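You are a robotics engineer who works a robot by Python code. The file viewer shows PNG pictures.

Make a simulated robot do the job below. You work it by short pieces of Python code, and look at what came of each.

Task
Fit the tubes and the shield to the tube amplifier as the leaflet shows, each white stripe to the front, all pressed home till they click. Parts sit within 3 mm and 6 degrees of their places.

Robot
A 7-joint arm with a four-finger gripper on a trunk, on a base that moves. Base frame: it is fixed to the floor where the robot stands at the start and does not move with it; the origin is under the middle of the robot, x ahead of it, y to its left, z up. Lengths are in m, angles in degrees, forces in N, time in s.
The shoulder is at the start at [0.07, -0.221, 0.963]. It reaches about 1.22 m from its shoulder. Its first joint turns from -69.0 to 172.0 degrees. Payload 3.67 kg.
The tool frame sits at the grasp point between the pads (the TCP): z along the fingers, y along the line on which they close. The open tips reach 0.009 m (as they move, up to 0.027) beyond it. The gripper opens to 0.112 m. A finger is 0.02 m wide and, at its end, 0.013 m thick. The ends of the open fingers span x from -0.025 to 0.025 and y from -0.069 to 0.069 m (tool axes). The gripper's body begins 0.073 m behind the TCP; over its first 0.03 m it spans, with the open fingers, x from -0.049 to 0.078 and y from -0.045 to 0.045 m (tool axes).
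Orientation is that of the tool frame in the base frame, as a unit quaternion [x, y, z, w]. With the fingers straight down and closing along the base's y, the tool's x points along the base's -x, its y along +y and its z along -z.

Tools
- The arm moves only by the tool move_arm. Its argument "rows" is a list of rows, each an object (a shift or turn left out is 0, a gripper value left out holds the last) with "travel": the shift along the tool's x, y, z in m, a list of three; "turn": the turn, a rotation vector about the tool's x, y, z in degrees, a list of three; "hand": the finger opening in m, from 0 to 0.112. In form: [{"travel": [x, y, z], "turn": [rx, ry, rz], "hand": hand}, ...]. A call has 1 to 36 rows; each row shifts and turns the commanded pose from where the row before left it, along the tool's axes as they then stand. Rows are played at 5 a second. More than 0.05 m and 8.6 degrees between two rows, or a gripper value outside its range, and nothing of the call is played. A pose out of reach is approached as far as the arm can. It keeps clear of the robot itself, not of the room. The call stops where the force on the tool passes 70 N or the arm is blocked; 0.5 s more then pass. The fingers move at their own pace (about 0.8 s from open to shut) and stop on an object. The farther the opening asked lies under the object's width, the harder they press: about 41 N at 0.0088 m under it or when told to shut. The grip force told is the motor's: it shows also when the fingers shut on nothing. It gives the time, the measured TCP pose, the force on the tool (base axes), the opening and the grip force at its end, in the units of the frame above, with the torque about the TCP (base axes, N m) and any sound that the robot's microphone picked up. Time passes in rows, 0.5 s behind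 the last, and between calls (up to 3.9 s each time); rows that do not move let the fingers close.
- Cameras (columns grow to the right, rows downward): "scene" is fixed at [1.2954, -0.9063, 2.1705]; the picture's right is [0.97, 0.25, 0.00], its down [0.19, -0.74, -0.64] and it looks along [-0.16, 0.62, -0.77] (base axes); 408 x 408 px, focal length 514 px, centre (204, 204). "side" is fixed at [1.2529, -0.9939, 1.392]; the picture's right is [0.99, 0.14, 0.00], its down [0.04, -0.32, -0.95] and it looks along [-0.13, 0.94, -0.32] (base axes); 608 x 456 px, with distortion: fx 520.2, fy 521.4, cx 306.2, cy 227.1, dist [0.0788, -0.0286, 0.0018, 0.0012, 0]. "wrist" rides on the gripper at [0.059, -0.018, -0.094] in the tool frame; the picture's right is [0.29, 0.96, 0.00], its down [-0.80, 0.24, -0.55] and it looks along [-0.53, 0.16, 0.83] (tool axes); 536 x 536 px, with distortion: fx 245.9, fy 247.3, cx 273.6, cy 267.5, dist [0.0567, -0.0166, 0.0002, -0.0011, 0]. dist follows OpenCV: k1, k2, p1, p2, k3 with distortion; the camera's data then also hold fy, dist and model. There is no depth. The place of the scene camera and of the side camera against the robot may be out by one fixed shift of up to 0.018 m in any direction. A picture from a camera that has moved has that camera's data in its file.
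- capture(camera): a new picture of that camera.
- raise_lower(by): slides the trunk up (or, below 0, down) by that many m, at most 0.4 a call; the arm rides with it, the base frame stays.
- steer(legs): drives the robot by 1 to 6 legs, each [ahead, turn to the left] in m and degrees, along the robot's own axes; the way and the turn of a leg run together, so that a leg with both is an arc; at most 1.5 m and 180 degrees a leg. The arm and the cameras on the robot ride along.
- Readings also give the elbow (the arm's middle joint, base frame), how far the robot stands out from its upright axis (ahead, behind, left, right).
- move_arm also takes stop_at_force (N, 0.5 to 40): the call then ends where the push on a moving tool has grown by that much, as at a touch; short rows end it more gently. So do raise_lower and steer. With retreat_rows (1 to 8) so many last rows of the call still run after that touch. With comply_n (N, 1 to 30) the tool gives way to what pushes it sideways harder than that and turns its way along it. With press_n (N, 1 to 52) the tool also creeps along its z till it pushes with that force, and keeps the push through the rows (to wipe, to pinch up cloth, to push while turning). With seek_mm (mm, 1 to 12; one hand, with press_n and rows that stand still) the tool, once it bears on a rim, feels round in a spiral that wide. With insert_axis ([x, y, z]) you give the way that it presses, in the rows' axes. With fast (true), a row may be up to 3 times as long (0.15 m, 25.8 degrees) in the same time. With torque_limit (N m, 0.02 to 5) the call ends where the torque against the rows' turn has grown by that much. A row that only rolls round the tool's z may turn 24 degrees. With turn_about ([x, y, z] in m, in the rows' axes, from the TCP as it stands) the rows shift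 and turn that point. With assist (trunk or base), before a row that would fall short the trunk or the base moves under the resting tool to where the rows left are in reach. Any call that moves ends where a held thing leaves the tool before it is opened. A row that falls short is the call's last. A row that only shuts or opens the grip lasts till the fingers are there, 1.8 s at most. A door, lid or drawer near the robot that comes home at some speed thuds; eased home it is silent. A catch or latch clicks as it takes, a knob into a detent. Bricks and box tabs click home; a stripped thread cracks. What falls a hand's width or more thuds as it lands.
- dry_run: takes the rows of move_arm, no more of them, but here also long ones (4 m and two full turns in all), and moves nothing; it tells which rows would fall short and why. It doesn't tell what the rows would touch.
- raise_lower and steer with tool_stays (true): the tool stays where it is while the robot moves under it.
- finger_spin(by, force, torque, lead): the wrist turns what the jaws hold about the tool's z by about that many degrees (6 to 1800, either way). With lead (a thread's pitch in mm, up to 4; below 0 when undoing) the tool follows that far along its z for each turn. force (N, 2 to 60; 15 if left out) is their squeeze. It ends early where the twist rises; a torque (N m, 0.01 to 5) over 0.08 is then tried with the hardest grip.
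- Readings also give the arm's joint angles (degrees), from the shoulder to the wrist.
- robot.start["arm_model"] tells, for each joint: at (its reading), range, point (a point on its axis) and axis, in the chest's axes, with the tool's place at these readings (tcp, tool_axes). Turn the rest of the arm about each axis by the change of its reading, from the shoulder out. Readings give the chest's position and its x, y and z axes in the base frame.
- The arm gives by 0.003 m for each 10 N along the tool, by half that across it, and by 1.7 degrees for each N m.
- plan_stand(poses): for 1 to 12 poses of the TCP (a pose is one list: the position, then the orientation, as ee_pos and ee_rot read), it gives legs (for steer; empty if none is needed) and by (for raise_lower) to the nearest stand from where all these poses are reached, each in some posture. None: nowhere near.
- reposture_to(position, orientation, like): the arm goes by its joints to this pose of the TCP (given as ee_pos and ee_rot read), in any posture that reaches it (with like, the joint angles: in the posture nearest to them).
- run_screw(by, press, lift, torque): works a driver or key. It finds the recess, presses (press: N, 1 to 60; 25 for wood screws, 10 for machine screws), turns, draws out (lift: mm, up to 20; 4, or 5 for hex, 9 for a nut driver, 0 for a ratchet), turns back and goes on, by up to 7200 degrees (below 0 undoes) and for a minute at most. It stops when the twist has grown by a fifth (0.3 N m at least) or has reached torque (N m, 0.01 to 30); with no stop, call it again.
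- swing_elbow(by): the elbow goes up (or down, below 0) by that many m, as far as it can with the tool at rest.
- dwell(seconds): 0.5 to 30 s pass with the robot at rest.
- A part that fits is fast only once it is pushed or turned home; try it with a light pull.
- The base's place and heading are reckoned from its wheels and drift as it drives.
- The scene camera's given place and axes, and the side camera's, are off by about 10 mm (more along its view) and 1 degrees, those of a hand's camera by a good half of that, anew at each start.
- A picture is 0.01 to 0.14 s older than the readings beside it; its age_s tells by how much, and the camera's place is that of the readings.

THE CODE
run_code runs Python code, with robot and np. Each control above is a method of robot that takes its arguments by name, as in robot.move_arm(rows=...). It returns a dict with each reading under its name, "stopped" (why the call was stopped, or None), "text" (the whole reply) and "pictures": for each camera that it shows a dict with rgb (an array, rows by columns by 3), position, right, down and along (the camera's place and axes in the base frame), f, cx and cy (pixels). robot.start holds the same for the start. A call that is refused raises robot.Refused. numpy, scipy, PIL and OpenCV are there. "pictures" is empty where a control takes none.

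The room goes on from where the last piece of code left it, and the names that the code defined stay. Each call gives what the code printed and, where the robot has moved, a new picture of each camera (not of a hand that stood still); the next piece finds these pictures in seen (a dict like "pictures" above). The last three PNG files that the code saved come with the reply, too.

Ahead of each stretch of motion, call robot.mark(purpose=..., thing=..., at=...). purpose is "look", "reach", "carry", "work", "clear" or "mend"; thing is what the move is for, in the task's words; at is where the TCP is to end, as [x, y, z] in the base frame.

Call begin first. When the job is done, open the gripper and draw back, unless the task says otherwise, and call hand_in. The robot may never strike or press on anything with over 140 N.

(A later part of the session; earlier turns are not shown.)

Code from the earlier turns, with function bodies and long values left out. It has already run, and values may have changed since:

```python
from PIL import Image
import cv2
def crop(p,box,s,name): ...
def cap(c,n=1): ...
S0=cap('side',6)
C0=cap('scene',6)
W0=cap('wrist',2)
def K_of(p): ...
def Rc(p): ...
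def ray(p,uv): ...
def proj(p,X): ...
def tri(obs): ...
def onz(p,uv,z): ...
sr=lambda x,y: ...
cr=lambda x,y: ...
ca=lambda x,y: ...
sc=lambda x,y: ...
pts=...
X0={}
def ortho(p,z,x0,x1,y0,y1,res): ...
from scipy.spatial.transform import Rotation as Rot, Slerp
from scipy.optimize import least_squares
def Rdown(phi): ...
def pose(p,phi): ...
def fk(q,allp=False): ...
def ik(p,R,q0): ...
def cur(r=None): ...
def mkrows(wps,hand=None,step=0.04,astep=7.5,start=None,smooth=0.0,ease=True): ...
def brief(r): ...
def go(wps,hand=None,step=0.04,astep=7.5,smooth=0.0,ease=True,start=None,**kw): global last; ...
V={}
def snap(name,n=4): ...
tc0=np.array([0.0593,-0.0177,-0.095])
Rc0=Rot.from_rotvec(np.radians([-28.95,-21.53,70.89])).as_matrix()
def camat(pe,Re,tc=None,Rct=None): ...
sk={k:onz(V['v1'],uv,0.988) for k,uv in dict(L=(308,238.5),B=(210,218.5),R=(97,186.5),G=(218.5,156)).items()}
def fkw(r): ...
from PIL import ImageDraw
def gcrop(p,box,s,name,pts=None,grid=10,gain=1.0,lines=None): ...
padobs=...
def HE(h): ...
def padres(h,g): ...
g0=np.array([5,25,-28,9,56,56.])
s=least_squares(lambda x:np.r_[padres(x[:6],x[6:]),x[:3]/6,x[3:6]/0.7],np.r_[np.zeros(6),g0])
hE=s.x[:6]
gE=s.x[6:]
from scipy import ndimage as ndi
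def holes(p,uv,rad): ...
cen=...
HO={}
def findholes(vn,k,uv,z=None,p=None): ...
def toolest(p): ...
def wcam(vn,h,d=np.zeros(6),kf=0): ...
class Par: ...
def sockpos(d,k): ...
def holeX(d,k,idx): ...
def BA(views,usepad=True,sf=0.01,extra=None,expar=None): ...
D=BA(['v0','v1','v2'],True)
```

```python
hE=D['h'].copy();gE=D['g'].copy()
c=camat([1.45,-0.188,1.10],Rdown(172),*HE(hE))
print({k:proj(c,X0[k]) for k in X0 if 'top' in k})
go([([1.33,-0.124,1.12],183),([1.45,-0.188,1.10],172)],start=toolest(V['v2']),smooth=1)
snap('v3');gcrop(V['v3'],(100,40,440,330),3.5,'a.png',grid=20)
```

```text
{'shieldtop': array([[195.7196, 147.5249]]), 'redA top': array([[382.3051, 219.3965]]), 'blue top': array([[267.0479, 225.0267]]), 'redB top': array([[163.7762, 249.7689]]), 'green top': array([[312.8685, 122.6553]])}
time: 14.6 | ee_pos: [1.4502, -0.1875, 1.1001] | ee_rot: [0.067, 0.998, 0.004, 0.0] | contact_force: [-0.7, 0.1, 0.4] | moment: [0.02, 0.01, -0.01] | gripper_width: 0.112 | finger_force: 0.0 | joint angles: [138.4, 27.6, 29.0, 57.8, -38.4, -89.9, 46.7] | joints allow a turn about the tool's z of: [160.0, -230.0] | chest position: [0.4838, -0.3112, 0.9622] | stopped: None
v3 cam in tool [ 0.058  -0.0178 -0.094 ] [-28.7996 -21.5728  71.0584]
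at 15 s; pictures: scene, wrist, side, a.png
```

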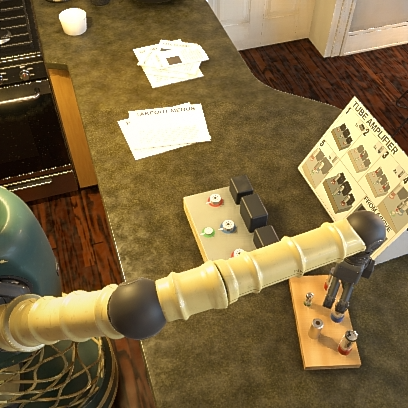

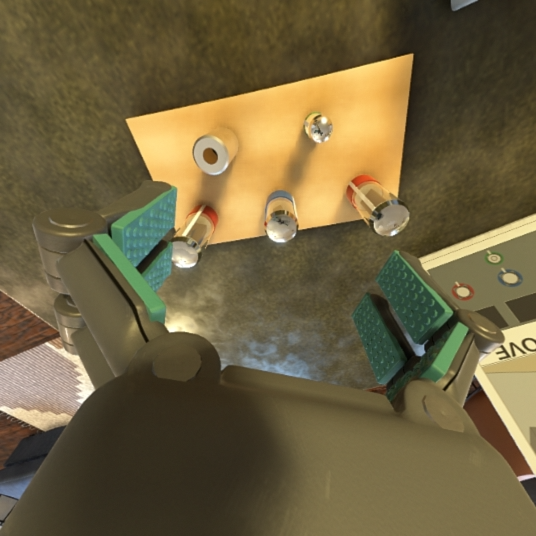

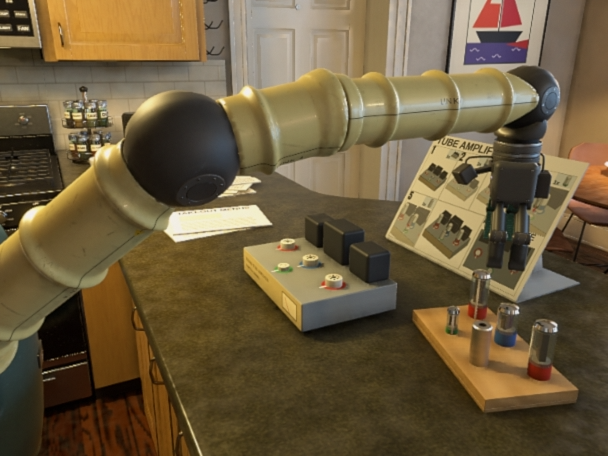

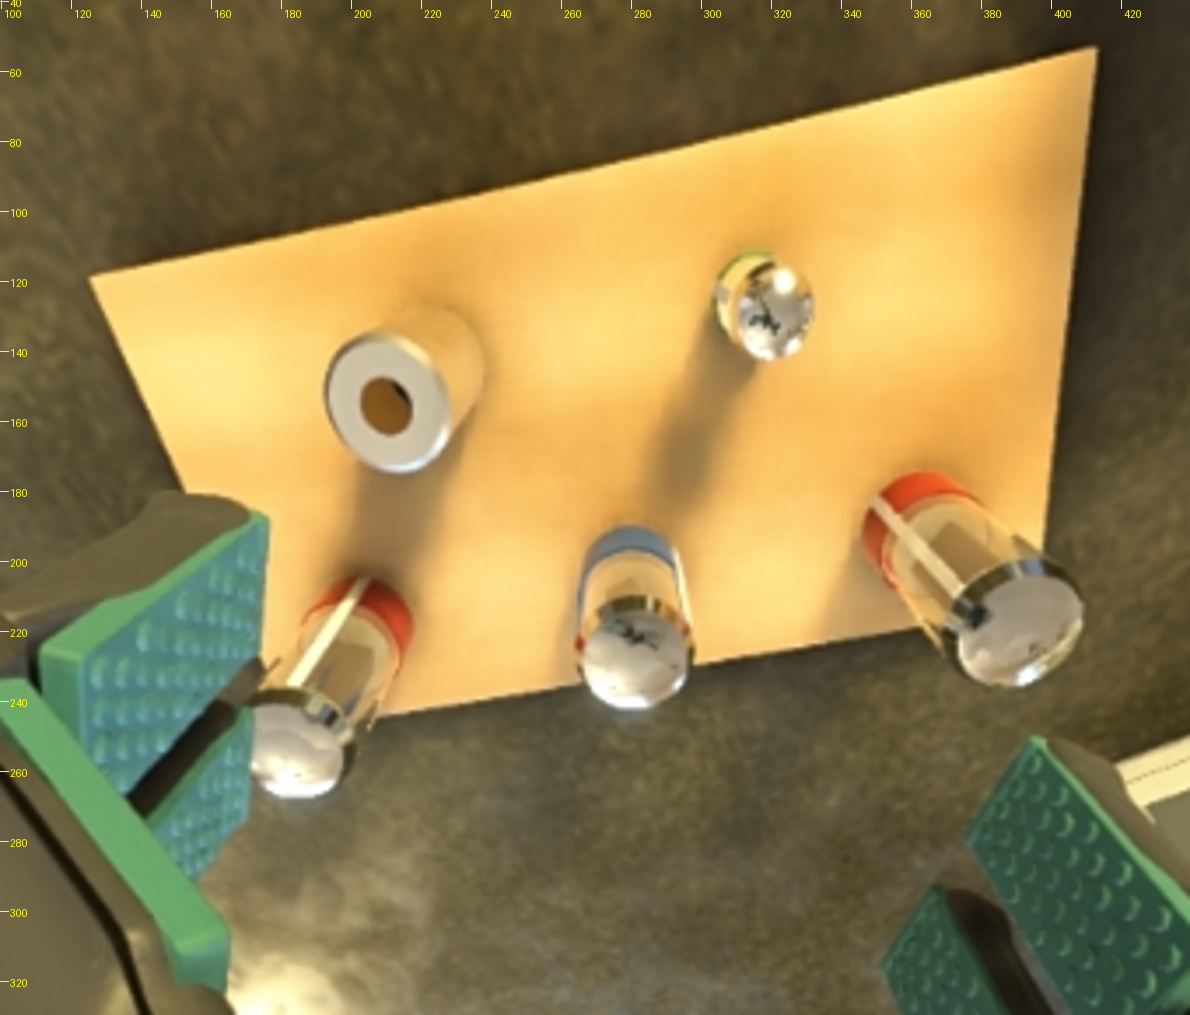

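```python
def samp(img,uv):
    uv=np.asarray(uv,float);return np.stack([ndi.map_coordinates(img[...,c],[uv[...,1],uv[...,0]],order=3,mode='nearest') for c in range(3)],-1)
def edges(p,uv,nrm,w=2.5,thr=6):
    t=np.arange(-w-.5,w+.51,0.1);S=samp(p['rgb'].astype(float),uv[:,None,:]+t[None,:,None]*nrm[:,None,:])
    G=np.linalg.norm(S[:,10:]-S[:,:-10],axis=2);i=G.argmax(1);ok=(i>0)&(i<G.shape[1]-1)&(G.max(1)>thr)
    return uv+t[5:-5][i][:,None]*nrm,ok
def edgeline(p,a,b,f0=0.05,f1=0.95):
    a=np.array(a,float);b=np.array(b,float);d=(b-a)/np.linalg.norm(b-a);n=np.array([-d[1],d[0]])
    uv=a+np.linspace(f0,f1,40)[:,None]*(b-a);e,ok=edges(p,uv,np.tile(n,(40,1)))
    Rv=np.array([Rc(p).T@ray(p,q)[1] for q in e[ok]]);w=np.ones(len(Rv))
    for _ in range(8):
        l=np.linalg.svd(Rv*w[:,None])[2][-1];r=Rv@l*p['f'];w=1/np.sqrt(1+(r/0.25)**2)
    return l
def corner(p,c,a,b):
    v=np.cross(edgeline(p,c,a),edgeline(p,c,b));v=v/v[2];return proj(p,p['position']+Rc(p)@v)[0]
h=lambda q:(q[0]-.5,q[1]-.5)
PT={}
PT['rack1']={'v3':corner(V['v3'],(413,53),(300,79),(399,180)),'v2':corner(V['v2'],(212,245),(180,238),(205,310)),'S':corner(S0,h(sr(82,332)),h(sr(280,310)),h(sr(513,873))),'C':corner(C0,h(cr(135,192)),h(cr(470,180)),h(cr(272,1010)))}
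PT['rack2']={'v3':corner(V['v3'],(125,118.7),(300,79),(150,177)),'S':corner(S0,h(sr(513,873)),h(sr(82,332)),h(sr(1070,805))),'C':corner(C0,h(cr(272,1010)),h(cr(135,192)),h(cr(779,982)))}
PT['rack3']={'S':corner(S0,h(sr(1070,805)),h(sr(513,873)),h(sr(925,670))),'C':corner(C0,h(cr(779,982)),h(cr(272,1010)),h(cr(735,800)))}
PT['shield']={'v3':(210,155.6),'v2':(33,266),'S':h(sr(495,416)),'C':h(cr(385,611))}
sa=lambda x,y:h((235+x/7,205+y/7))
PT['amp1']={'v1':corner(V['v1'],(379.5,162),(200,109),(325,280)),'S':corner(S0,sa(60,298),sa(300,258),sa(470,697)),'C':corner(C0,h(ca(70,262)),h(ca(420,177)),h(ca(323,903)))}
PT['amp2']={'v1':corner(V['v1'],(31,55.5),(200,109),(62,200)),'v2':corner(V['v2'],(190,9.5),(290,3),(226,205)),'S':corner(S0,sa(470,697),sa(60,298),sa(950,585)),'C':corner(C0,h(ca(323,903)),h(ca(70,262)),h(ca(730,790)))}
PT['amp3']={'v2':(231,249),'S':sa(1135,546),'C':h(ca(858,755))}
print(PT)
ims=[]
for k,o in PT.items():
    for v,q in o.items():
        p={'S':S0,'C':C0}.get(v) or V[v];u,w=int(q[0]),int(q[1]);im=gcrop(p,(u-12,w-12,u+13,w+13),9,None,[q],10);ImageDraw.Draw(im).text((80,210),k+v,fill='cyan');ims.append(im)
def sheet(ims,nc,name):
    w=max(i.width for i in ims);hh=max(i.height for i in ims);S=Image.new('RGB',(w*nc,hh*-(-len(ims)//nc)))
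    for i,im in enumerate(ims):S.paste(im,(i%nc*w,i//nc*hh))
    S.save(name)
sheet(ims,6,'a.png')
gcrop(V['v3'],(250,180,315,250),14,'b.png')
```

```text
{'rack1': {'v3': array([413.1655,  52.6274]), 'v2': array([210.0232, 243.3527]), 'S': array([412.4273, 309.4923]), 'C': array([287.5132, 275.8892])}, 'rack2': {'v3': array([124.5989, 118.6101]), 'S': array([484.9178, 399.2891]), 'C': array([303.2797, 366.3459])}, 'rack3': {'S': array([578.5905, 389.4011]), 'C': array([361.2175, 363.9645])}, 'shield': {'v3': (210, 155.6), 'v2': (33, 266), 'S': (482.0, 323.8333333333333), 'C': (317.27777777777777, 322.3888888888889)}, 'amp1': {'v1': array([381.3578, 160.2933]), 'S': array([241.5807, 247.0257]), 'C': array([182.0396, 196.9824])}, 'amp2': {'v1': array([30.3712, 57.1056]), 'v2': array([188.4979,   7.2659]), 'S': array([299.9953, 304.1667]), 'C': array([214.394, 277.402])}, 'amp3': {'v2': (231, 249), 'S': (396.6428571428571, 282.5), 'C': (281.75, 258.875)}}
at 15 s; pictures: a.png, b.png
```

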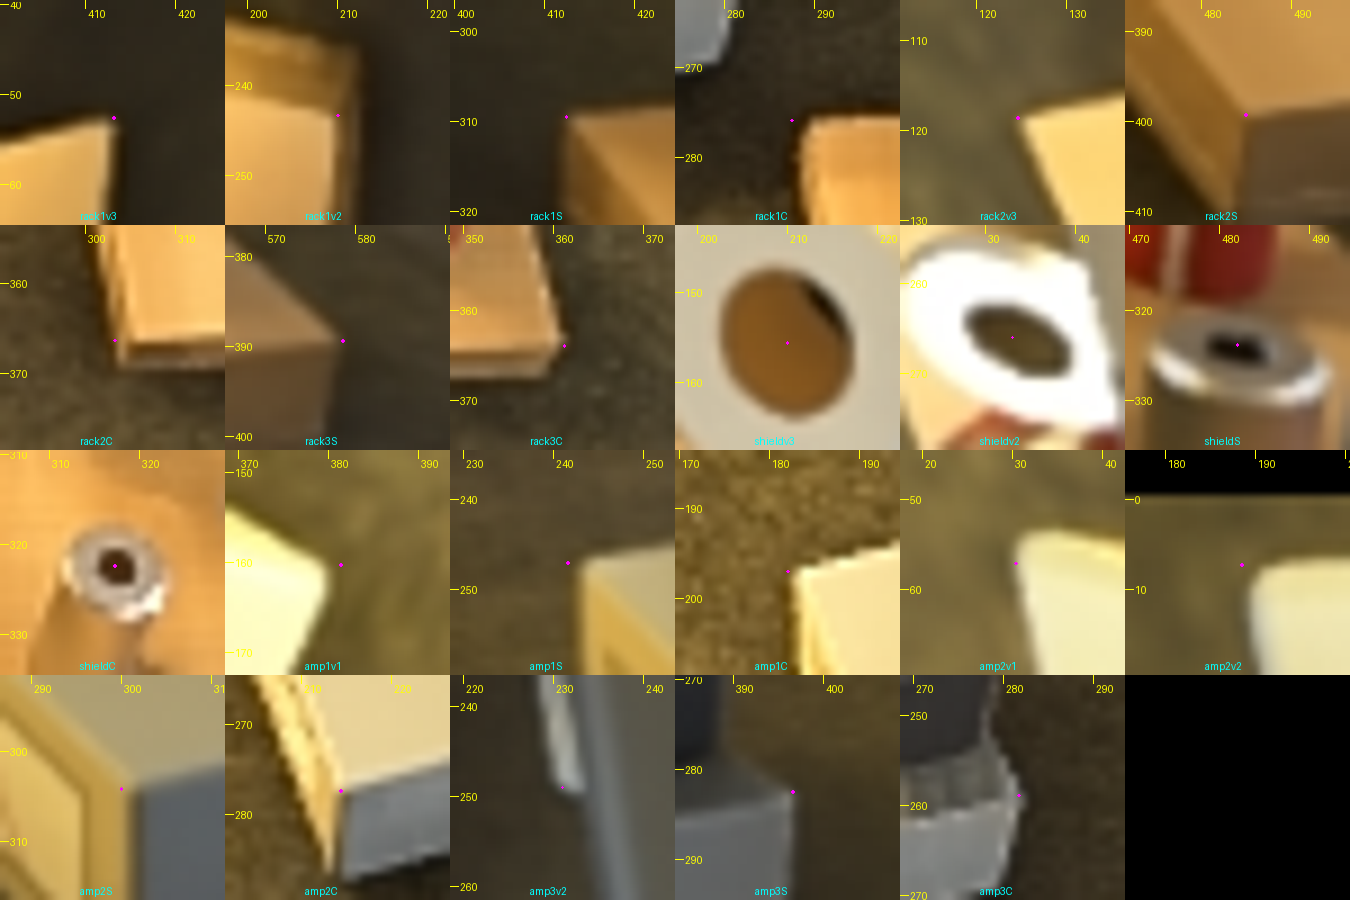

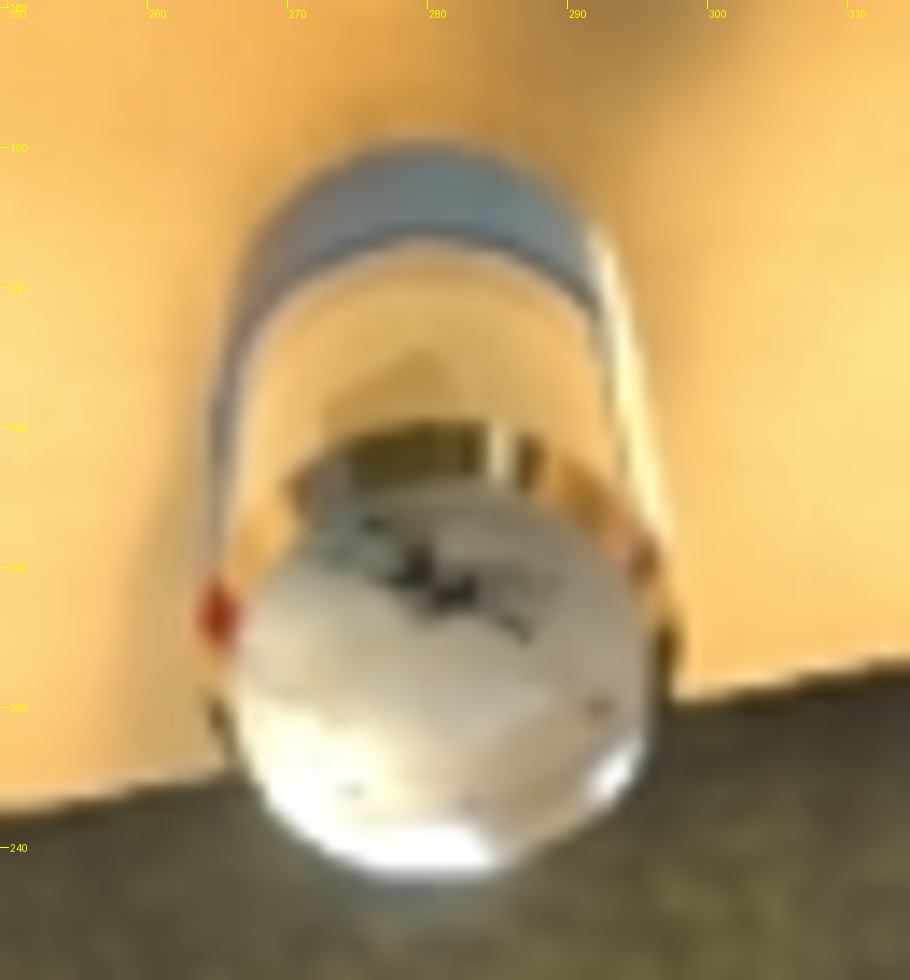

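```python
PT['rack1']['C']=(289.3,275.7);PT['rack2']['C']=(304.8,366.3);PT['shield']={'v3':(209.9,155.5),'v2':(33.6,266.4),'S':(482,324.4),'C':(317.4,322.5)}
PT['amp1']={'v1':(380.5,161.5),'S':(243.3,247),'C':(183.3,196.7)};PT['amp2']={'v1':(30.6,58.5),'v2':(189,11),'S':(301.8,303.8),'C':(215,277.3)}
SKO={'S':dict(L=sa(370,250),B=sa(529,364),R=sa(692,505),G=sa(341,421)),'C':dict(L=h(ca(323,263)),B=h(ca(427,472)),R=h(ca(517,707)),G=h(ca(270,521)))}
def fcam(p,e):
    c=dict(p);R=Rot.from_rotvec(np.radians(e[3:6])).as_matrix()@Rot.from_matrix(Rc(p)).as_matrix();c.update(position=p['position']+e[:3]/1000,right=R[:,0],down=R[:,1],along=R[:,2]);return c
def extra(d,cams):
    cams=dict(cams);cams['S']=fcam(S0,d['eS']);cams['C']=fcam(C0,d['eC']);r=[d['eS'][:3]/25,d['eS'][3:]/1.5,d['eC'][:3]/25,d['eC'][3:]/1.5]
    for k,o in PT.items():
        for v,q in o.items():
            if v in cams:r.append((proj(cams[v],d['p'+k]/1000)[0]-q)/(0.9 if 'amp' in k else 0.3))
    for v in 'SC':
        for k,q in SKO[v].items():r.append((proj(cams[v],sockpos(d,k))[0]-q)/0.3)
    r.append(np.array([d['prack1'][2]-d['prack2'][2],d['prack1'][2]-d['prack3'][2],d['pamp1'][2]-d['pamp2'][2],d['pamp1'][2]-d['pamp3'][2]])/0.2)
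    return r
expar={'eS':np.zeros(6),'eC':np.zeros(6)};expar.update({'p'+k:X0[k if k!='shield' else 'shieldtop']*1000 for k in PT})
D=BA(['v0','v1','v2','v3'],True,extra=extra,expar=expar)
SC=fcam(S0,D['eS']);CC=fcam(C0,D['eC']);c3=wcam('v3',D['h'],D['v3'])
def circ(c,r,z,n=60,a0=0,a1=360):
    a=np.radians(np.linspace(a0,a1,n));return np.c_[c[0]+r*np.cos(a),c[1]+r*np.sin(a),np.full(n,z)]
T0={}
for k,uv in {'redA top':(391,219.5),'blue top':(281,228),'redB top':(184,255),'green top':(321.5,129)}.items():
    T0[k]=tri([(c3,uv),(SC,h(pts[k][0])),(CC,h(pts[k][1]))]);print(k,T0[k])
```

```text
chi2 73.92252032825371 190
  h [ 9.35 -4.29 -9.87  0.48 -0.1   0.16] [0.64 0.34 1.21 0.11 0.16 0.09]
  g [  4.96  24.54 -35.09   9.05  55.95  56.77] [0.21 0.27 0.89 0.75 0.43 0.5 ]
  kf [0.] [0.01]
  yaw [214.29] [0.17]
  zO [986.32] [1.58]
  zG [980.18] [1.6]
  rO [8.75] [0.04]
  rG [5.98] [0.04]
  sL [1067.07   79.24] [0.79 0.96]
  sB [1129.7    -5.15] [0.74 0.71]
  sR [1185.61  -94.06] [0.75 0.6 ]
  sG [1080.19  -38.9 ] [0.72 0.69]
  v0 [ 0.13  0.19  0.05  0.02 -0.03  0.04] [0.67 0.65 0.67 0.11 0.1  0.11]
  v1 [ 0.02  0.29 -0.26 -0.06 -0.01  0.05] [0.57 0.5  0.53 0.1  0.11 0.08]
  v2 [-0.24 -0.44 -0.07  0.05  0.03  0.02] [0.5  0.45 0.47 0.1  0.1  0.08]
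  v3 [ 0.07 -0.07  0.28  0.02  0.01 -0.05] [0.65 0.61 0.62 0.11 0.11 0.1 ]
  eS [ 8.84 18.81 -1.55 -0.54 -0.31  0.28] [4.14 3.17 4.53 0.23 0.22 0.22]
  eC [15.69 19.03 -1.44 -0.58 -0.59  1.8 ] [10.47  8.69  8.56  0.44  0.42  0.2 ]
  prack1 [1332.73  -91.36  929.82] [1.01 0.75 1.69]
  prack2 [1417.97 -336.76  929.84] [1.15 1.   1.69]
  prack3 [1550.93 -290.67  929.82] [1.62 1.37 1.7 ]
  pshield [1423.18 -245.09  994.  ] [1.07 0.73 1.64]
  pamp1 [970.12  66.59 970.41] [1.14 1.37 1.78]
  pamp2 [1140.13 -178.54  970.41] [0.84 0.84 1.78]
  pamp3 [1301.7   -68.05  970.4 ] [1.35 1.2  1.78]
redA top (array([ 1.4451, -0.0945,  1.0144]), [np.float64(0.0005299356817731196), np.float64(0.00021015347330715), np.float64(0.0004565305591783707)])
blue top (array([ 1.4745, -0.1803,  0.9947]), [np.float64(0.0006084431488479371), np.float64(0.0005616920657807507), np.float64(0.0008930051717821392)])
redB top (array([ 1.5044, -0.2633,  1.0144]), [np.float64(0.0005639946533413052), np.float64(0.0005157364157303584), np.float64(0.0008104981252104862)])
green top (array([ 1.3935, -0.1604,  0.9743]), [np.float64(0.00043863018518728203), np.float64(0.0004322896207435148), np.float64(0.0006636861036439188)])
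at 15 s; pictures: none, as the robot has not moved
```

```python
hE=D['h'].copy();ZR=D['prack1'][2]/1000
def arcpts(c,cen,r,z,span=70,w=2.5,far=False,n=41):
    a=np.degrees(np.arctan2(c['position'][1]-cen[1],c['position'][0]-cen[0]))+(180 if far else 0)
    uv=proj(c,circ(cen,r,z,n,a-span,a+span));t=np.gradient(uv,axis=0);nr=np.c_[-t[:,1],t[:,0]];nr/=np.linalg.norm(nr,axis=1)[:,None]
    e,ok=edges(c,uv,nr,w);return e[ok]
def fitcirc(cs,cen,r,z,fixr=False,span=70,w=2.0):
    cen=np.array(cen[:2])
    for it in range(3):
        Q=np.vstack([[onz(c,q,z)[:2] for q in arcpts(c,cen,r,z,span,w)] for c in cs])
        s=least_squares(lambda x:np.r_[(np.linalg.norm(Q-x[:2],axis=1)-x[2])*1000,(x[2]-r)*(1e5 if fixr else 1)],np.r_[cen,r],loss='soft_l1',f_scale=0.2);cen=s.x[:2];r=s.x[2]
    return cen,r,np.median(abs(s.fun))
TB={}
for k,r0 in [('redA',.0155),('blue',.0155),('redB',.0155),('green',.0095)]:
    print(k,fitcirc([c3],T0[k+' top'][0],r0,ZR,span=55),fitcirc([c3,SC],T0[k+' top'][0],r0,ZR,span=55))
ims=[]
for k,r0,H in [('redA',.016,.086),('blue',.016,.066),('redB',.016,.086),('green',.010,.046)]:
    c=T0[k+' top'][0];u,v=proj(c3,[c[0],c[1],ZR+H/2])[0].astype(int)
    ims.append(gcrop(c3,(u-36,v-36,u+38,v+38),8,None,np.vstack([proj(c3,circ(c,r0,z,37)) for z in (ZR,ZR+H-0.004)])))
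sheet(ims,2,'a.png')
gcrop(SC,(435,260,570,390),8,'b.png',np.vstack([proj(SC,circ(T0[k+' top'][0],r0,z,25)) for k,r0,H in [('redA',.016,.086),('blue',.016,.066),('redB',.016,.086),('green',.010,.046)] for z in (ZR,ZR+H-.004)]))
def oncyl(c,uv,cen,r):
    o,v=ray(c,uv);d=o[:2]-cen[:2];A=v[:2]@v[:2];B=d@v[:2];C=d@d-r*r;t=(-B-np.sqrt(max(B*B-A*C,0)))/A;X=o+t*v
    return np.degrees(np.arctan2(X[1]-cen[1],X[0]-cen[0]))%360,X[2]
X=onz(c3,(292,196),ZR)-T0['blue top'][0];print(X,np.degrees(np.arctan2(X[1],X[0])))
print([oncyl(c3,q,T0['redA top'][0],.0163) for q in[(351,183),(360,195),(371,208.5)]],[oncyl(c3,q,T0['redB top'][0],.0163) for q in[(203,207),(194,219),(184,234)]])
```

```text
redA (array([ 1.4455, -0.0943]), np.float64(0.01605293466468109), np.float64(0.1000223965094936)) (array([ 1.4455, -0.0944]), np.float64(0.01583815257610861), np.float64(0.3028679515243715))
blue (array([ 1.4746, -0.1797]), np.float64(0.016169798031503747), np.float64(0.09829091511423006)) (array([ 1.474, -0.179]), np.float64(0.01535429558016821), np.float64(0.5712988659438752))
redB (array([ 1.5025, -0.2629]), np.float64(0.013272863144641765), np.float64(0.21762993907312264)) (array([ 1.5043, -0.2636]), np.float64(0.014838492529147328), np.float64(0.24301470718773865))
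green (array([ 1.3937, -0.1601]), np.float64(0.00914703039827501), np.float64(0.08366049724705618)) (array([ 1.3942, -0.1603]), np.float64(0.009485247108873359), np.float64(0.3133260729409233))
[-0.0111  0.0127 -0.0649] 131.02926621120466
[(np.float64(246.30063245748585), np.float64(0.9367862998978851)), (np.float64(251.10653841463056), np.float64(0.9731333662691304)), (np.float64(253.7953174113727), np.float64(1.0064086125420768))] [(np.float64(181.66429053824237), np.float64(0.9392186233059394)), (np.float64(184.71772794824932), np.float64(0.9730500629513469)), (np.float64(184.03500437210673), np.float64(1.0064943762102367))]
at 15 s; pictures: a.png, b.png
```

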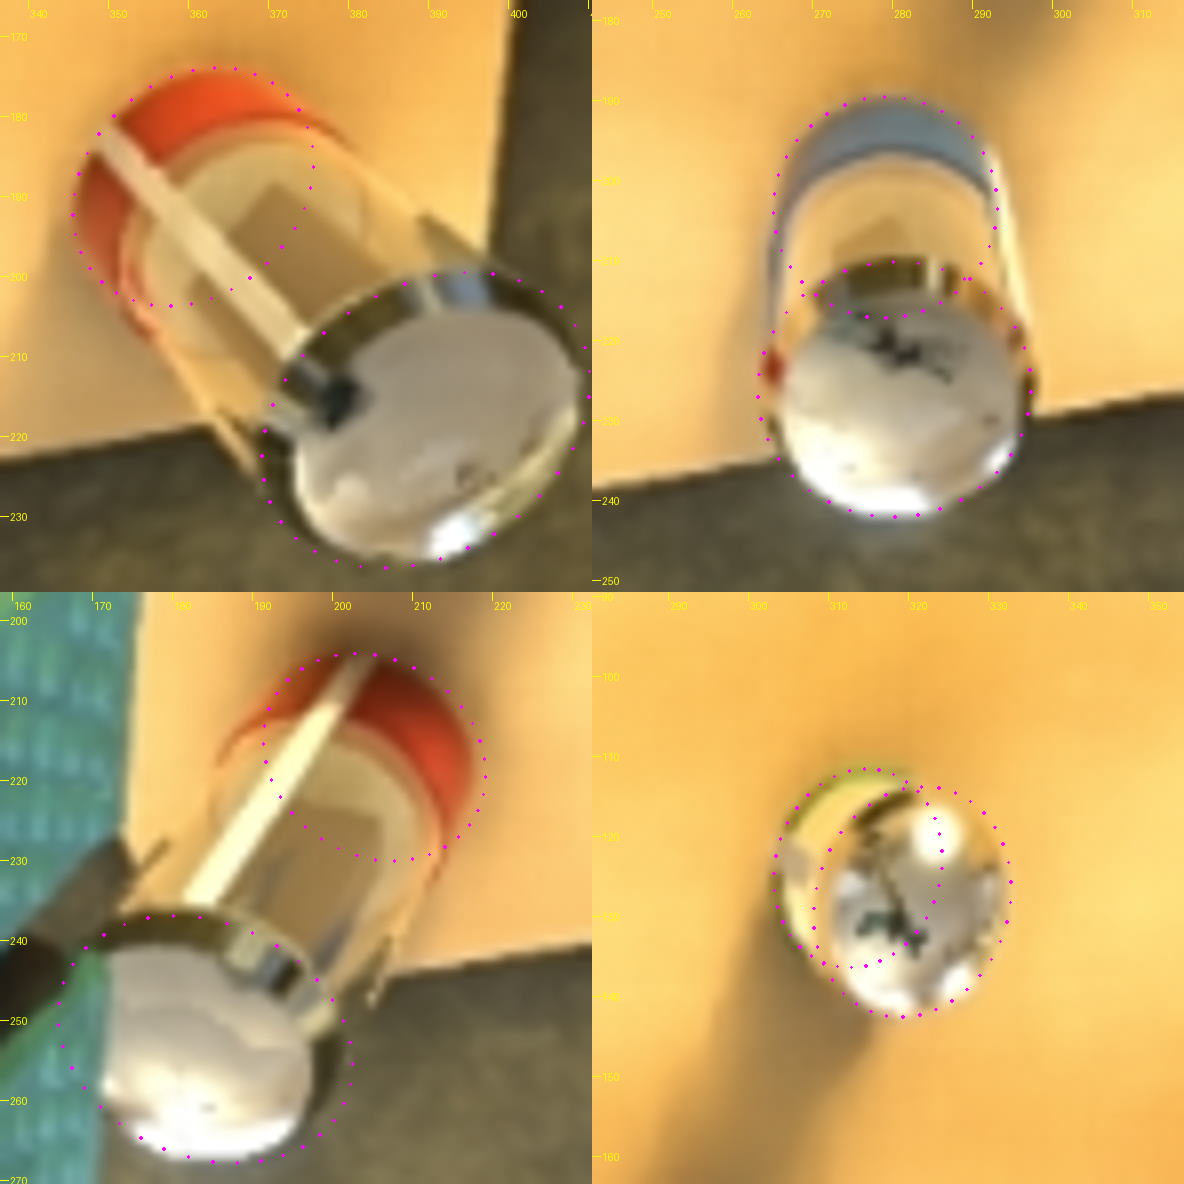

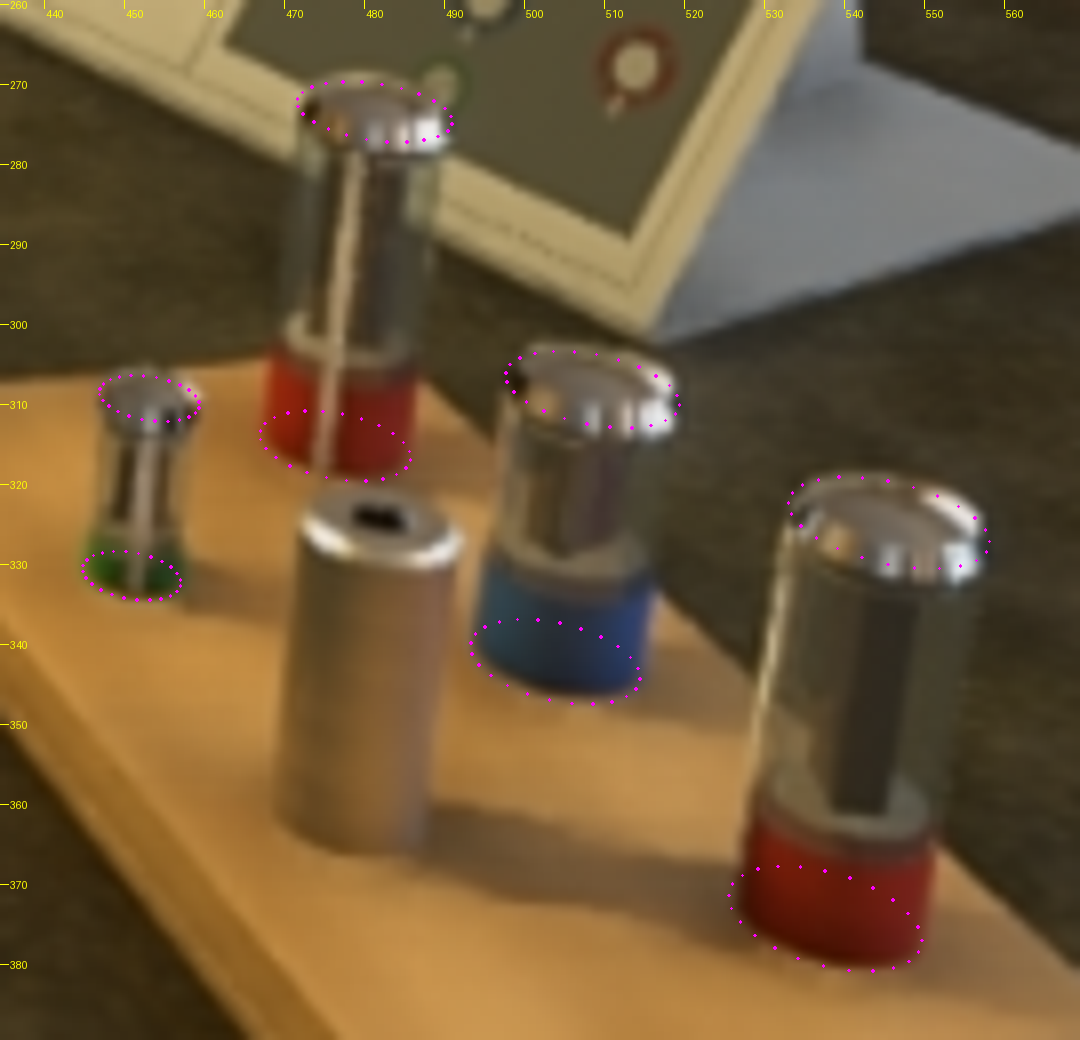

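```python
def best(vn,d):
    pe,Re=toolest(V[vn]);return pe+d[:3]/1000,Rot.from_rotvec(np.radians(d[3:])).as_matrix()@Re
robot.mark(purpose='reach',thing='blue tube',at=[1.4747,-0.1799,0.981])
go([([1.468,-0.182,1.07],140),([1.4747,-0.1799,1.035],128)],hand=0.062,start=best('v3',D['v3']),smooth=1)
snap('v4');gcrop(V['v4'],(180,130,400,330),5,'a.png',grid=20)
```

```text
time: 17.3 | ee_pos: [1.4755, -0.178, 1.0332] | ee_rot: [0.437, 0.9, -0.003, 0.001] | contact_force: [-0.6, -0.4, 0.1] | moment: [-0.04, -0.03, 0.01] | gripper_width: 0.0622 | finger_force: 0.0 | joint angles: [135.4, 24.6, 21.7, 57.7, -32.8, -83.7, 87.6] | joints allow a turn about the tool's z of: [120.0, -270.0] | chest position: [0.4839, -0.3112, 0.9628] | stopped: None
v4 cam in tool [ 0.0596 -0.0176 -0.0944] [-28.72   -21.4868  71.051 ]
at 17 s; pictures: scene, wrist, side, a.png
```

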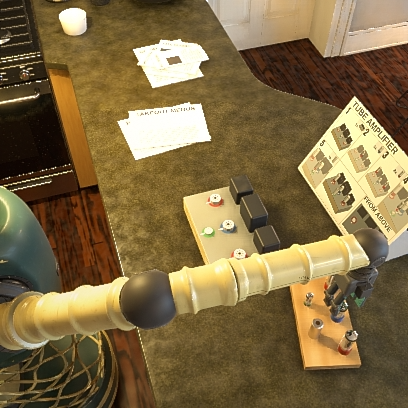

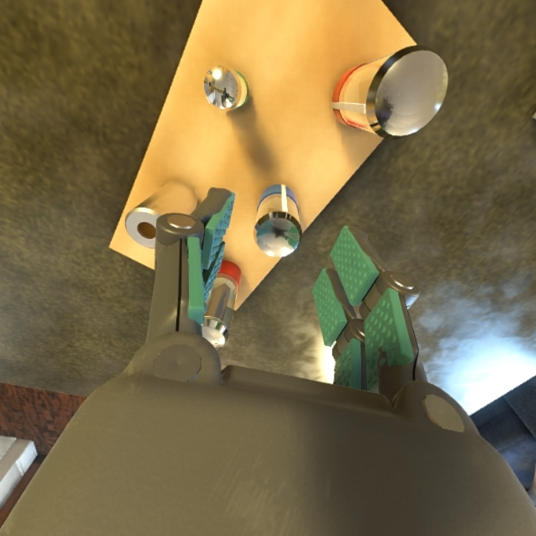

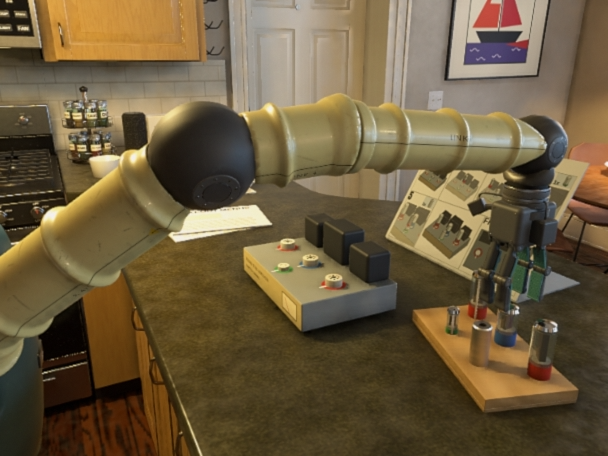

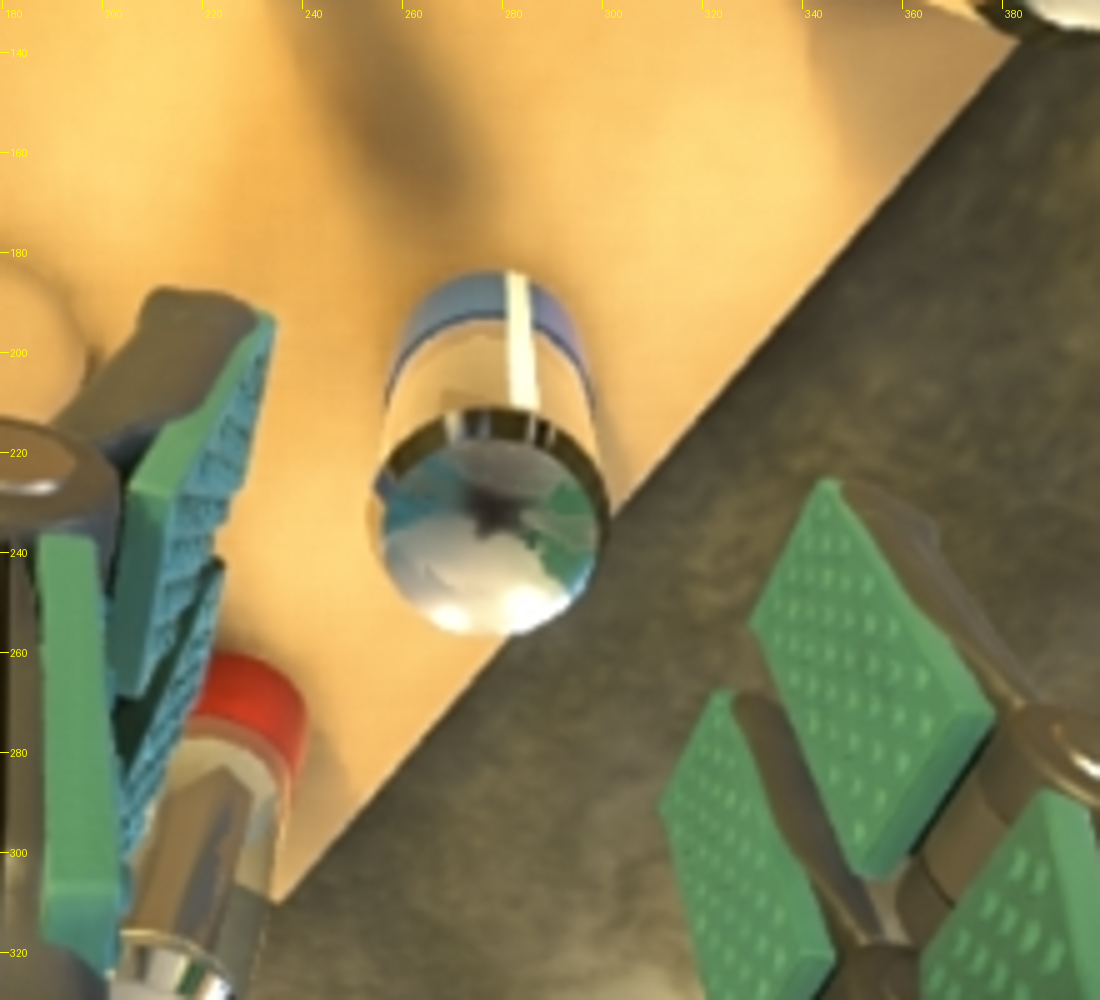

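```python
PT['rack2']['v4']=corner(V['v4'],(108.5,246),(150,137),(150,268));PT['rack3']['v4']=corner(V['v4'],(236,310),(275,264),(231,308),) if False else (236,310.2)
def blob(p,uv,rad):
    u,v=int(round(uv[0])),int(round(uv[1]));g=p['rgb'][v-rad:v+rad+1,u-rad:u+rad+1,2];g=cv2.resize(g.astype(np.float32),None,fx=8,fy=8,interpolation=cv2.INTER_CUBIC)
    c=g.shape[0]//2;th=(g[c,c]+np.percentile(g,75))/2;l,_=ndi.label(g<th);y,x=ndi.center_of_mass(l==l[c,c]);return (u-rad+(x+.5)/8-.5,v-rad+(y+.5)/8-.5)
PT['shield']['v4']=blob(V['v4'],(147,231),14);print(PT['shield'],PT['rack2'])
pad2=[((1,'o',1,'t'),(343.8,224.8)),((1,'i',1,'t'),(329.3,254)),((1,'o',1,'b'),(369.5,270)),((1,'i',1,'b'),(349.3,303.5)),((-1,'i',1,'t'),(322.3,267)),((-1,'o',1,'t'),(311,290.5)),((1,'o',-1,'t'),(234.8,193)),((1,'o',-1,'b'),(213.5,228.5)),((-1,'i',-1,'t'),(225,241.5))]
RE={}
for vn,segs in {'v4':[('rack1','rack2',(201,3),(130,190)),('rack3','rack4',(305,229),(380,140))],'v3':[('rack1','rack2',(405,54.5),(135,116)),('rack3','rack4',(215,243),(260,236)),('rack3','rack4',(300,229),(360,219))]}.items():
    for i,(a,b,p0,p1) in enumerate(segs):
        p0=np.array(p0,float);p1=np.array(p1,float);dd=(p1-p0)/np.linalg.norm(p1-p0);e,ok=edges(V[vn],p0+np.linspace(0,1,6)[:,None]*(p1-p0),np.tile([-dd[1],dd[0]],(6,1)),3.5);RE[vn,a,i]=e[ok]
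def extra2(d,cams):
    r=extra(d,cams);xi,xo,zb,zt,yt,yb=d['g']/1000;dz,y2,y3=d['g2']/1000
    X=[[s*(xo if io=='o' else xi),sy*(y2 if tb=='t' else y3),dz+(zt if tb=='t' else zb)] for (s,io,sy,tb),_ in pad2]
    r.append((proj(camat(np.zeros(3),np.eye(3),*HE(d['h'])),X)-np.array([o[1] for o in pad2])).ravel()/0.9);r.append(np.array([(d['g2'][1]-31.1)/0.4,(d['g2'][2]-d['g2'][1])/0.5]))
    t=d['prack2']-d['prack1'];t=t/np.linalg.norm(t)
    for (vn,a,i),e in RE.items():
        r.append(np.array([np.cross(t,onz(cams[vn],q,d['prack1'][2]/1000)*1000-d['p'+a])[2] for q in e])/0.6)
    return r
expar['g2']=[15,31,31]
D=BA(['v0','v1','v2','v3','v4'],True,extra=extra2,expar=expar)
hE=D['h'].copy();ZR=D['prack1'][2]/1000;SC=fcam(S0,D['eS']);CC=fcam(C0,D['eC']);c3=wcam('v3',hE,D['v3']);c4=wcam('v4',hE,D['v4'])
cb,rb,e=fitcirc([c4],[1.4747,-0.1799],.016,ZR,span=65);print(cb,rb,e,fitcirc([c3],cb,.016,ZR,span=65),best('v4',D['v4'])[0])
print([oncyl(c4,q,cb,rb+.0003) for q in[(283,186),(283.6,198),(284.3,210)]])
gcrop(c4,(240,170,320,265),11,'a.png',np.vstack([proj(c4,circ(cb,rb,z,49)) for z in (ZR,ZR+.02,ZR+.06)]))
```

```text
{'v3': (209.9, 155.5), 'v2': (33.6, 266.4), 'S': (482, 324.4), 'C': (317.4, 322.5), 'v4': (np.float64(151.46476972662316), np.float64(230.59020173190433))} {'v3': array([124.5989, 118.6101]), 'S': array([484.9178, 399.2891]), 'C': (304.8, 366.3), 'v4': array([108.1413, 246.7943])}
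chi2 140.3995617170426 243
  h [ 8.47 -4.25 -8.91  0.38  0.    0.12] [0.52 0.3  1.05 0.09 0.12 0.09]
  g [  4.97  24.24 -34.84   9.04  55.47  56.2 ] [0.17 0.22 0.85 0.75 0.35 0.42]
  kf [0.] [0.01]
  yaw [214.36] [0.17]
  zO [984.01] [1.36]
  zG [977.88] [1.36]
  rO [8.79] [0.04]
  rG [6.01] [0.04]
  sL [1067.     80.79] [0.69 0.81]
  sB [1130.06   -4.03] [0.61 0.58]
  sR [1186.27  -93.25] [0.6  0.47]
  sG [1080.37  -37.99] [0.6  0.57]
  v0 [ 0.15  0.2   0.07  0.02 -0.03  0.05] [0.66 0.64 0.67 0.11 0.1  0.11]
  v1 [-0.31  0.53 -0.15 -0.07 -0.02  0.1 ] [0.56 0.49 0.52 0.1  0.11 0.07]
  v2 [ 0.02 -0.23 -0.63  0.05  0.03  0.04] [0.48 0.43 0.43 0.09 0.1  0.07]
  v3 [ 1.1   0.3   0.31 -0.11  0.12 -0.02] [0.5  0.52 0.51 0.1  0.11 0.09]
  v4 [-0.99 -0.82  0.4   0.08 -0.24 -0.04] [0.53 0.57 0.51 0.11 0.11 0.09]
  eS [14.9  16.89 -5.48 -0.4  -0.11  0.52] [3.22 2.69 3.98 0.22 0.19 0.17]
  eC [26.39 13.64 -3.47 -0.39 -0.23  1.94] [9.51 8.44 7.88 0.43 0.37 0.19]
  prack1 [1333.35  -90.35  927.26] [0.68 0.56 1.38]
  prack2 [1419.36 -337.26  927.27] [0.75 0.81 1.39]
  prack3 [1552.34 -291.06  927.21] [1.02 0.86 1.4 ]
  pshield [1425.7  -244.9   990.14] [0.69 0.58 1.3 ]
  pamp1 [969.42  68.14 967.93] [1.07 1.28 1.56]
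  pamp2 [1140.78 -178.18  967.93] [0.71 0.75 1.56]
  pamp3 [1302.62  -67.1   967.92] [1.18 1.11 1.57]
  g2 [15.37 31.06 32.05] [0.38 0.25 0.3 ]
[ 1.4758 -0.1798] 0.01624102566217043 0.07270911047010595 (array([ 1.476 , -0.1792]), np.float64(0.016046300873072718), np.float64(0.10683653689961756)) [ 1.4744 -0.1787  1.0332]
[(np.float64(128.8404012777478), np.float64(0.9322285687039614)), (np.float64(129.6805657148206), np.float64(0.9622051412911811)), (np.float64(130.10498940415562), np.float64(0.9856272000537383))]
at 17 s; pictures: a.png
```

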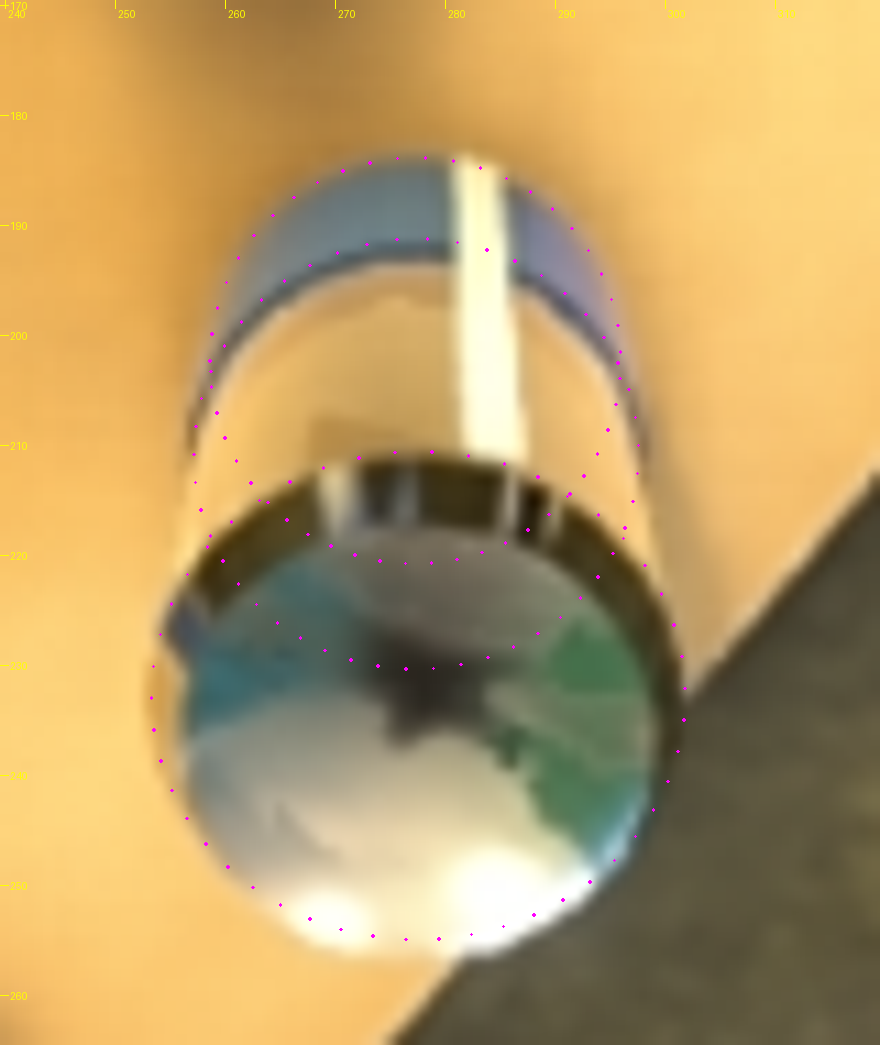

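```python
del PT['shield']['v4']
D=BA(['v0','v1','v2','v3','v4'],True,extra=extra2,expar=expar)
hE=D['h'].copy();ZR=D['prack1'][2]/1000;SC=fcam(S0,D['eS']);CC=fcam(C0,D['eC']);c3=wcam('v3',hE,D['v3']);c4=wcam('v4',hE,D['v4'])
cb,rb,e=fitcirc([c4],[1.4747,-0.1799],.016,ZR,span=65);print(cb,rb,e,fitcirc([c3],cb,.016,ZR,span=65),best('v4',D['v4'])[0])
print([oncyl(c4,q,cb,rb+.0003) for q in[(283,186),(283.6,198),(284.3,210)]], proj(c4,D['pshield']/1000))
gcrop(c4,(240,170,320,265),11,'a.png',np.vstack([proj(c4,circ(cb,rb,z,49)) for z in (ZR,ZR+.02,ZR+.06)]))
gcrop(c4,(110,170,210,260),8,'b.png',proj(c4,D['pshield']/1000))
```

```text
chi2 92.12637549058458 241
  h [ 9.05 -4.14 -9.31  0.45 -0.12  0.18] [0.55 0.3  1.06 0.09 0.13 0.09]
  g [  5.01  24.4  -34.93   9.05  55.7   56.5 ] [0.17 0.22 0.85 0.75 0.36 0.43]
  kf [0.] [0.01]
  yaw [214.3] [0.17]
  zO [985.25] [1.38]
  zG [979.06] [1.38]
  rO [8.77] [0.04]
  rG [5.99] [0.04]
  sL [1067.28   80.02] [0.69 0.82]
  sB [1130.05   -4.55] [0.61 0.58]
  sR [1186.07  -93.62] [0.6  0.48]
  sG [1080.46  -38.37] [0.6  0.57]
  v0 [ 0.1   0.25  0.01  0.04 -0.02  0.05] [0.66 0.64 0.67 0.11 0.1  0.11]
  v1 [-0.04  0.41 -0.3  -0.06 -0.02  0.08] [0.56 0.49 0.52 0.1  0.11 0.08]
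  v2 [-0.12 -0.37 -0.21  0.06  0.03  0.03] [0.48 0.43 0.44 0.09 0.1  0.07]
  v3 [ 0.32  0.03  0.35  0.05 -0.03 -0.02] [0.52 0.55 0.51 0.1  0.11 0.09]
  v4 [-0.29 -0.34  0.15  0.02  0.01 -0.03] [0.55 0.61 0.51 0.11 0.11 0.09]
  eS [11.82 18.93 -4.01 -0.46 -0.26  0.41] [3.26 2.7  4.01 0.22 0.19 0.18]
  eC [19.19 16.51 -4.06 -0.45 -0.5   1.87] [9.5  8.4  7.81 0.42 0.37 0.19]
  prack1 [1333.32  -90.75  928.64] [0.68 0.57 1.4 ]
  prack2 [1418.88 -336.57  928.71] [0.75 0.82 1.4 ]
  prack3 [1551.44 -290.11  928.63] [1.02 0.87 1.41]
  pshield [1424.01 -244.86  992.85] [0.73 0.6  1.39]
  pamp1 [970.12  67.35 969.28] [1.07 1.28 1.58]
  pamp2 [1140.56 -178.24  969.28] [0.71 0.75 1.58]
  pamp3 [1302.29  -67.53  969.27] [1.18 1.11 1.58]
  g2 [15.39 31.15 32.19] [0.38 0.25 0.31]
[ 1.4754 -0.1792] 0.016093772341780214 0.07155573526288622 (array([ 1.4755, -0.1794]), np.float64(0.016026730791985192), np.float64(0.10871228489264459)) [ 1.4751 -0.1782  1.033 ]
[(np.float64(128.72037915499757), np.float64(0.9337004435520788)), (np.float64(128.98145785369275), np.float64(0.9634844369332995)), (np.float64(128.95390276738152), np.float64(0.9867620051647812))] [[146.3271 229.7552]]
at 17 s; pictures: a.png, b.png
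```

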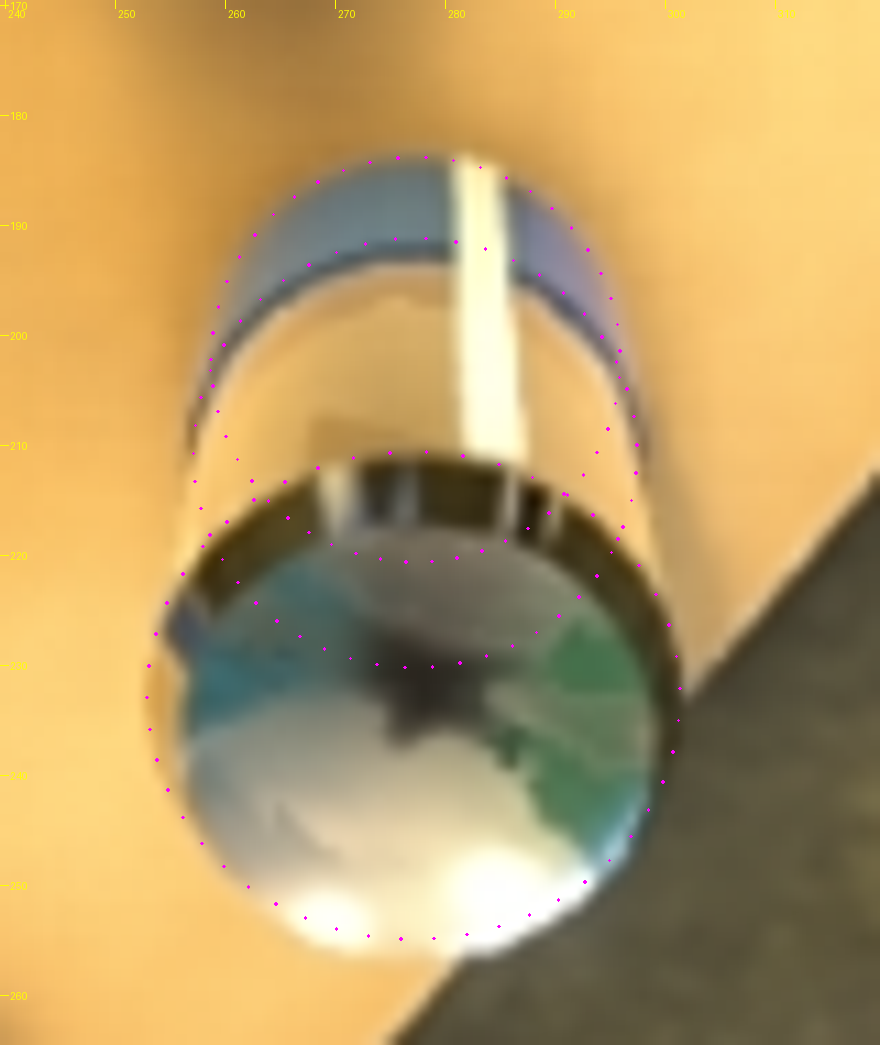

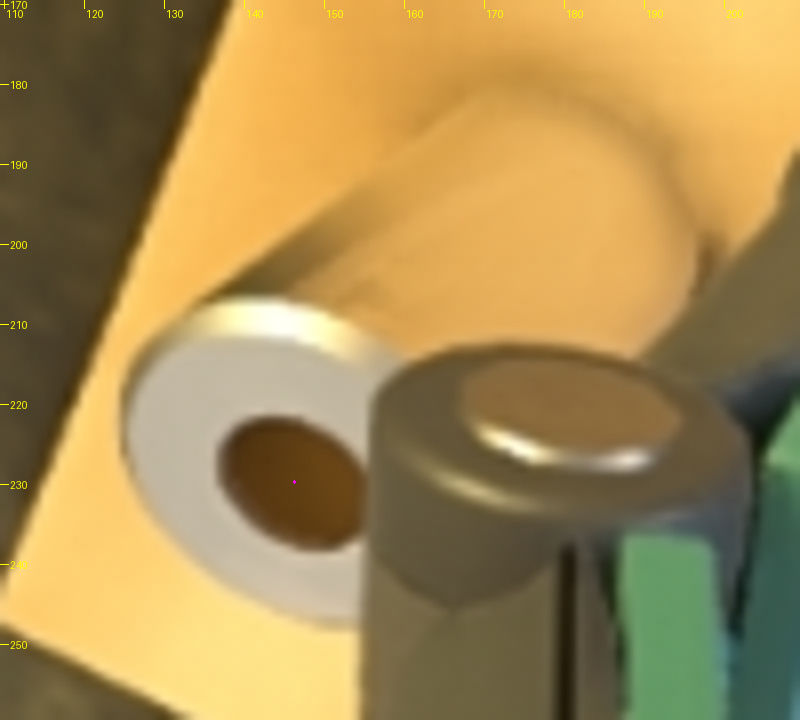

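```python
go([([1.4754,-0.1793,0.980],128.9)],hand=0.05,step=0.02,start=best('v4',D['v4']))
snap('v5')
def intool(vn,X):
    pe,Re=toolest(V[vn]);return Re.T@(np.array(X)-pe)
c5=wcam('v5',hE);cb5,rb5,e=fitcirc([c5],cb,.0161,ZR,True,span=55);print(cb5,e,toolest(V['v5']),intool('v5',np.r_[cb5,ZR]))
gcrop(c5,(200,180,360,350),6,'a.png',np.vstack([proj(c5,circ(cb5,rb,z,49)) for z in (ZR,ZR+.02,ZR+.06)]))
```

```text
time: 18.8 | ee_pos: [1.4768, -0.1787, 0.9812] | ee_rot: [0.434, 0.901, -0.001, 0.003] | contact_force: [-0.3, -0.1, -0.1] | moment: [0.0, -0.01, 0.0] | gripper_width: 0.0502 | finger_force: 0.1 | joint angles: [134.1, 26.0, 21.5, 62.1, -34.3, -78.4, 88.7] | joints allow a turn about the tool's z of: [120.0, -270.0] | chest position: [0.4837, -0.3111, 0.9621] | stopped: None
v5 cam in tool [ 0.0603 -0.0189 -0.0928] [-29.0278 -21.3777  70.9252]
[ 1.4764 -0.1799] 0.06879313697478323 (array([ 1.476 , -0.1786,  0.9801]), array([[-0.6234,  0.7819,  0.0051],
       [ 0.7819,  0.6235, -0.0031],
       [-0.0056,  0.002 , -1.    ]])) [-0.001  -0.0006  0.0514]
at 19 s; pictures: scene, wrist, side, a.png
```

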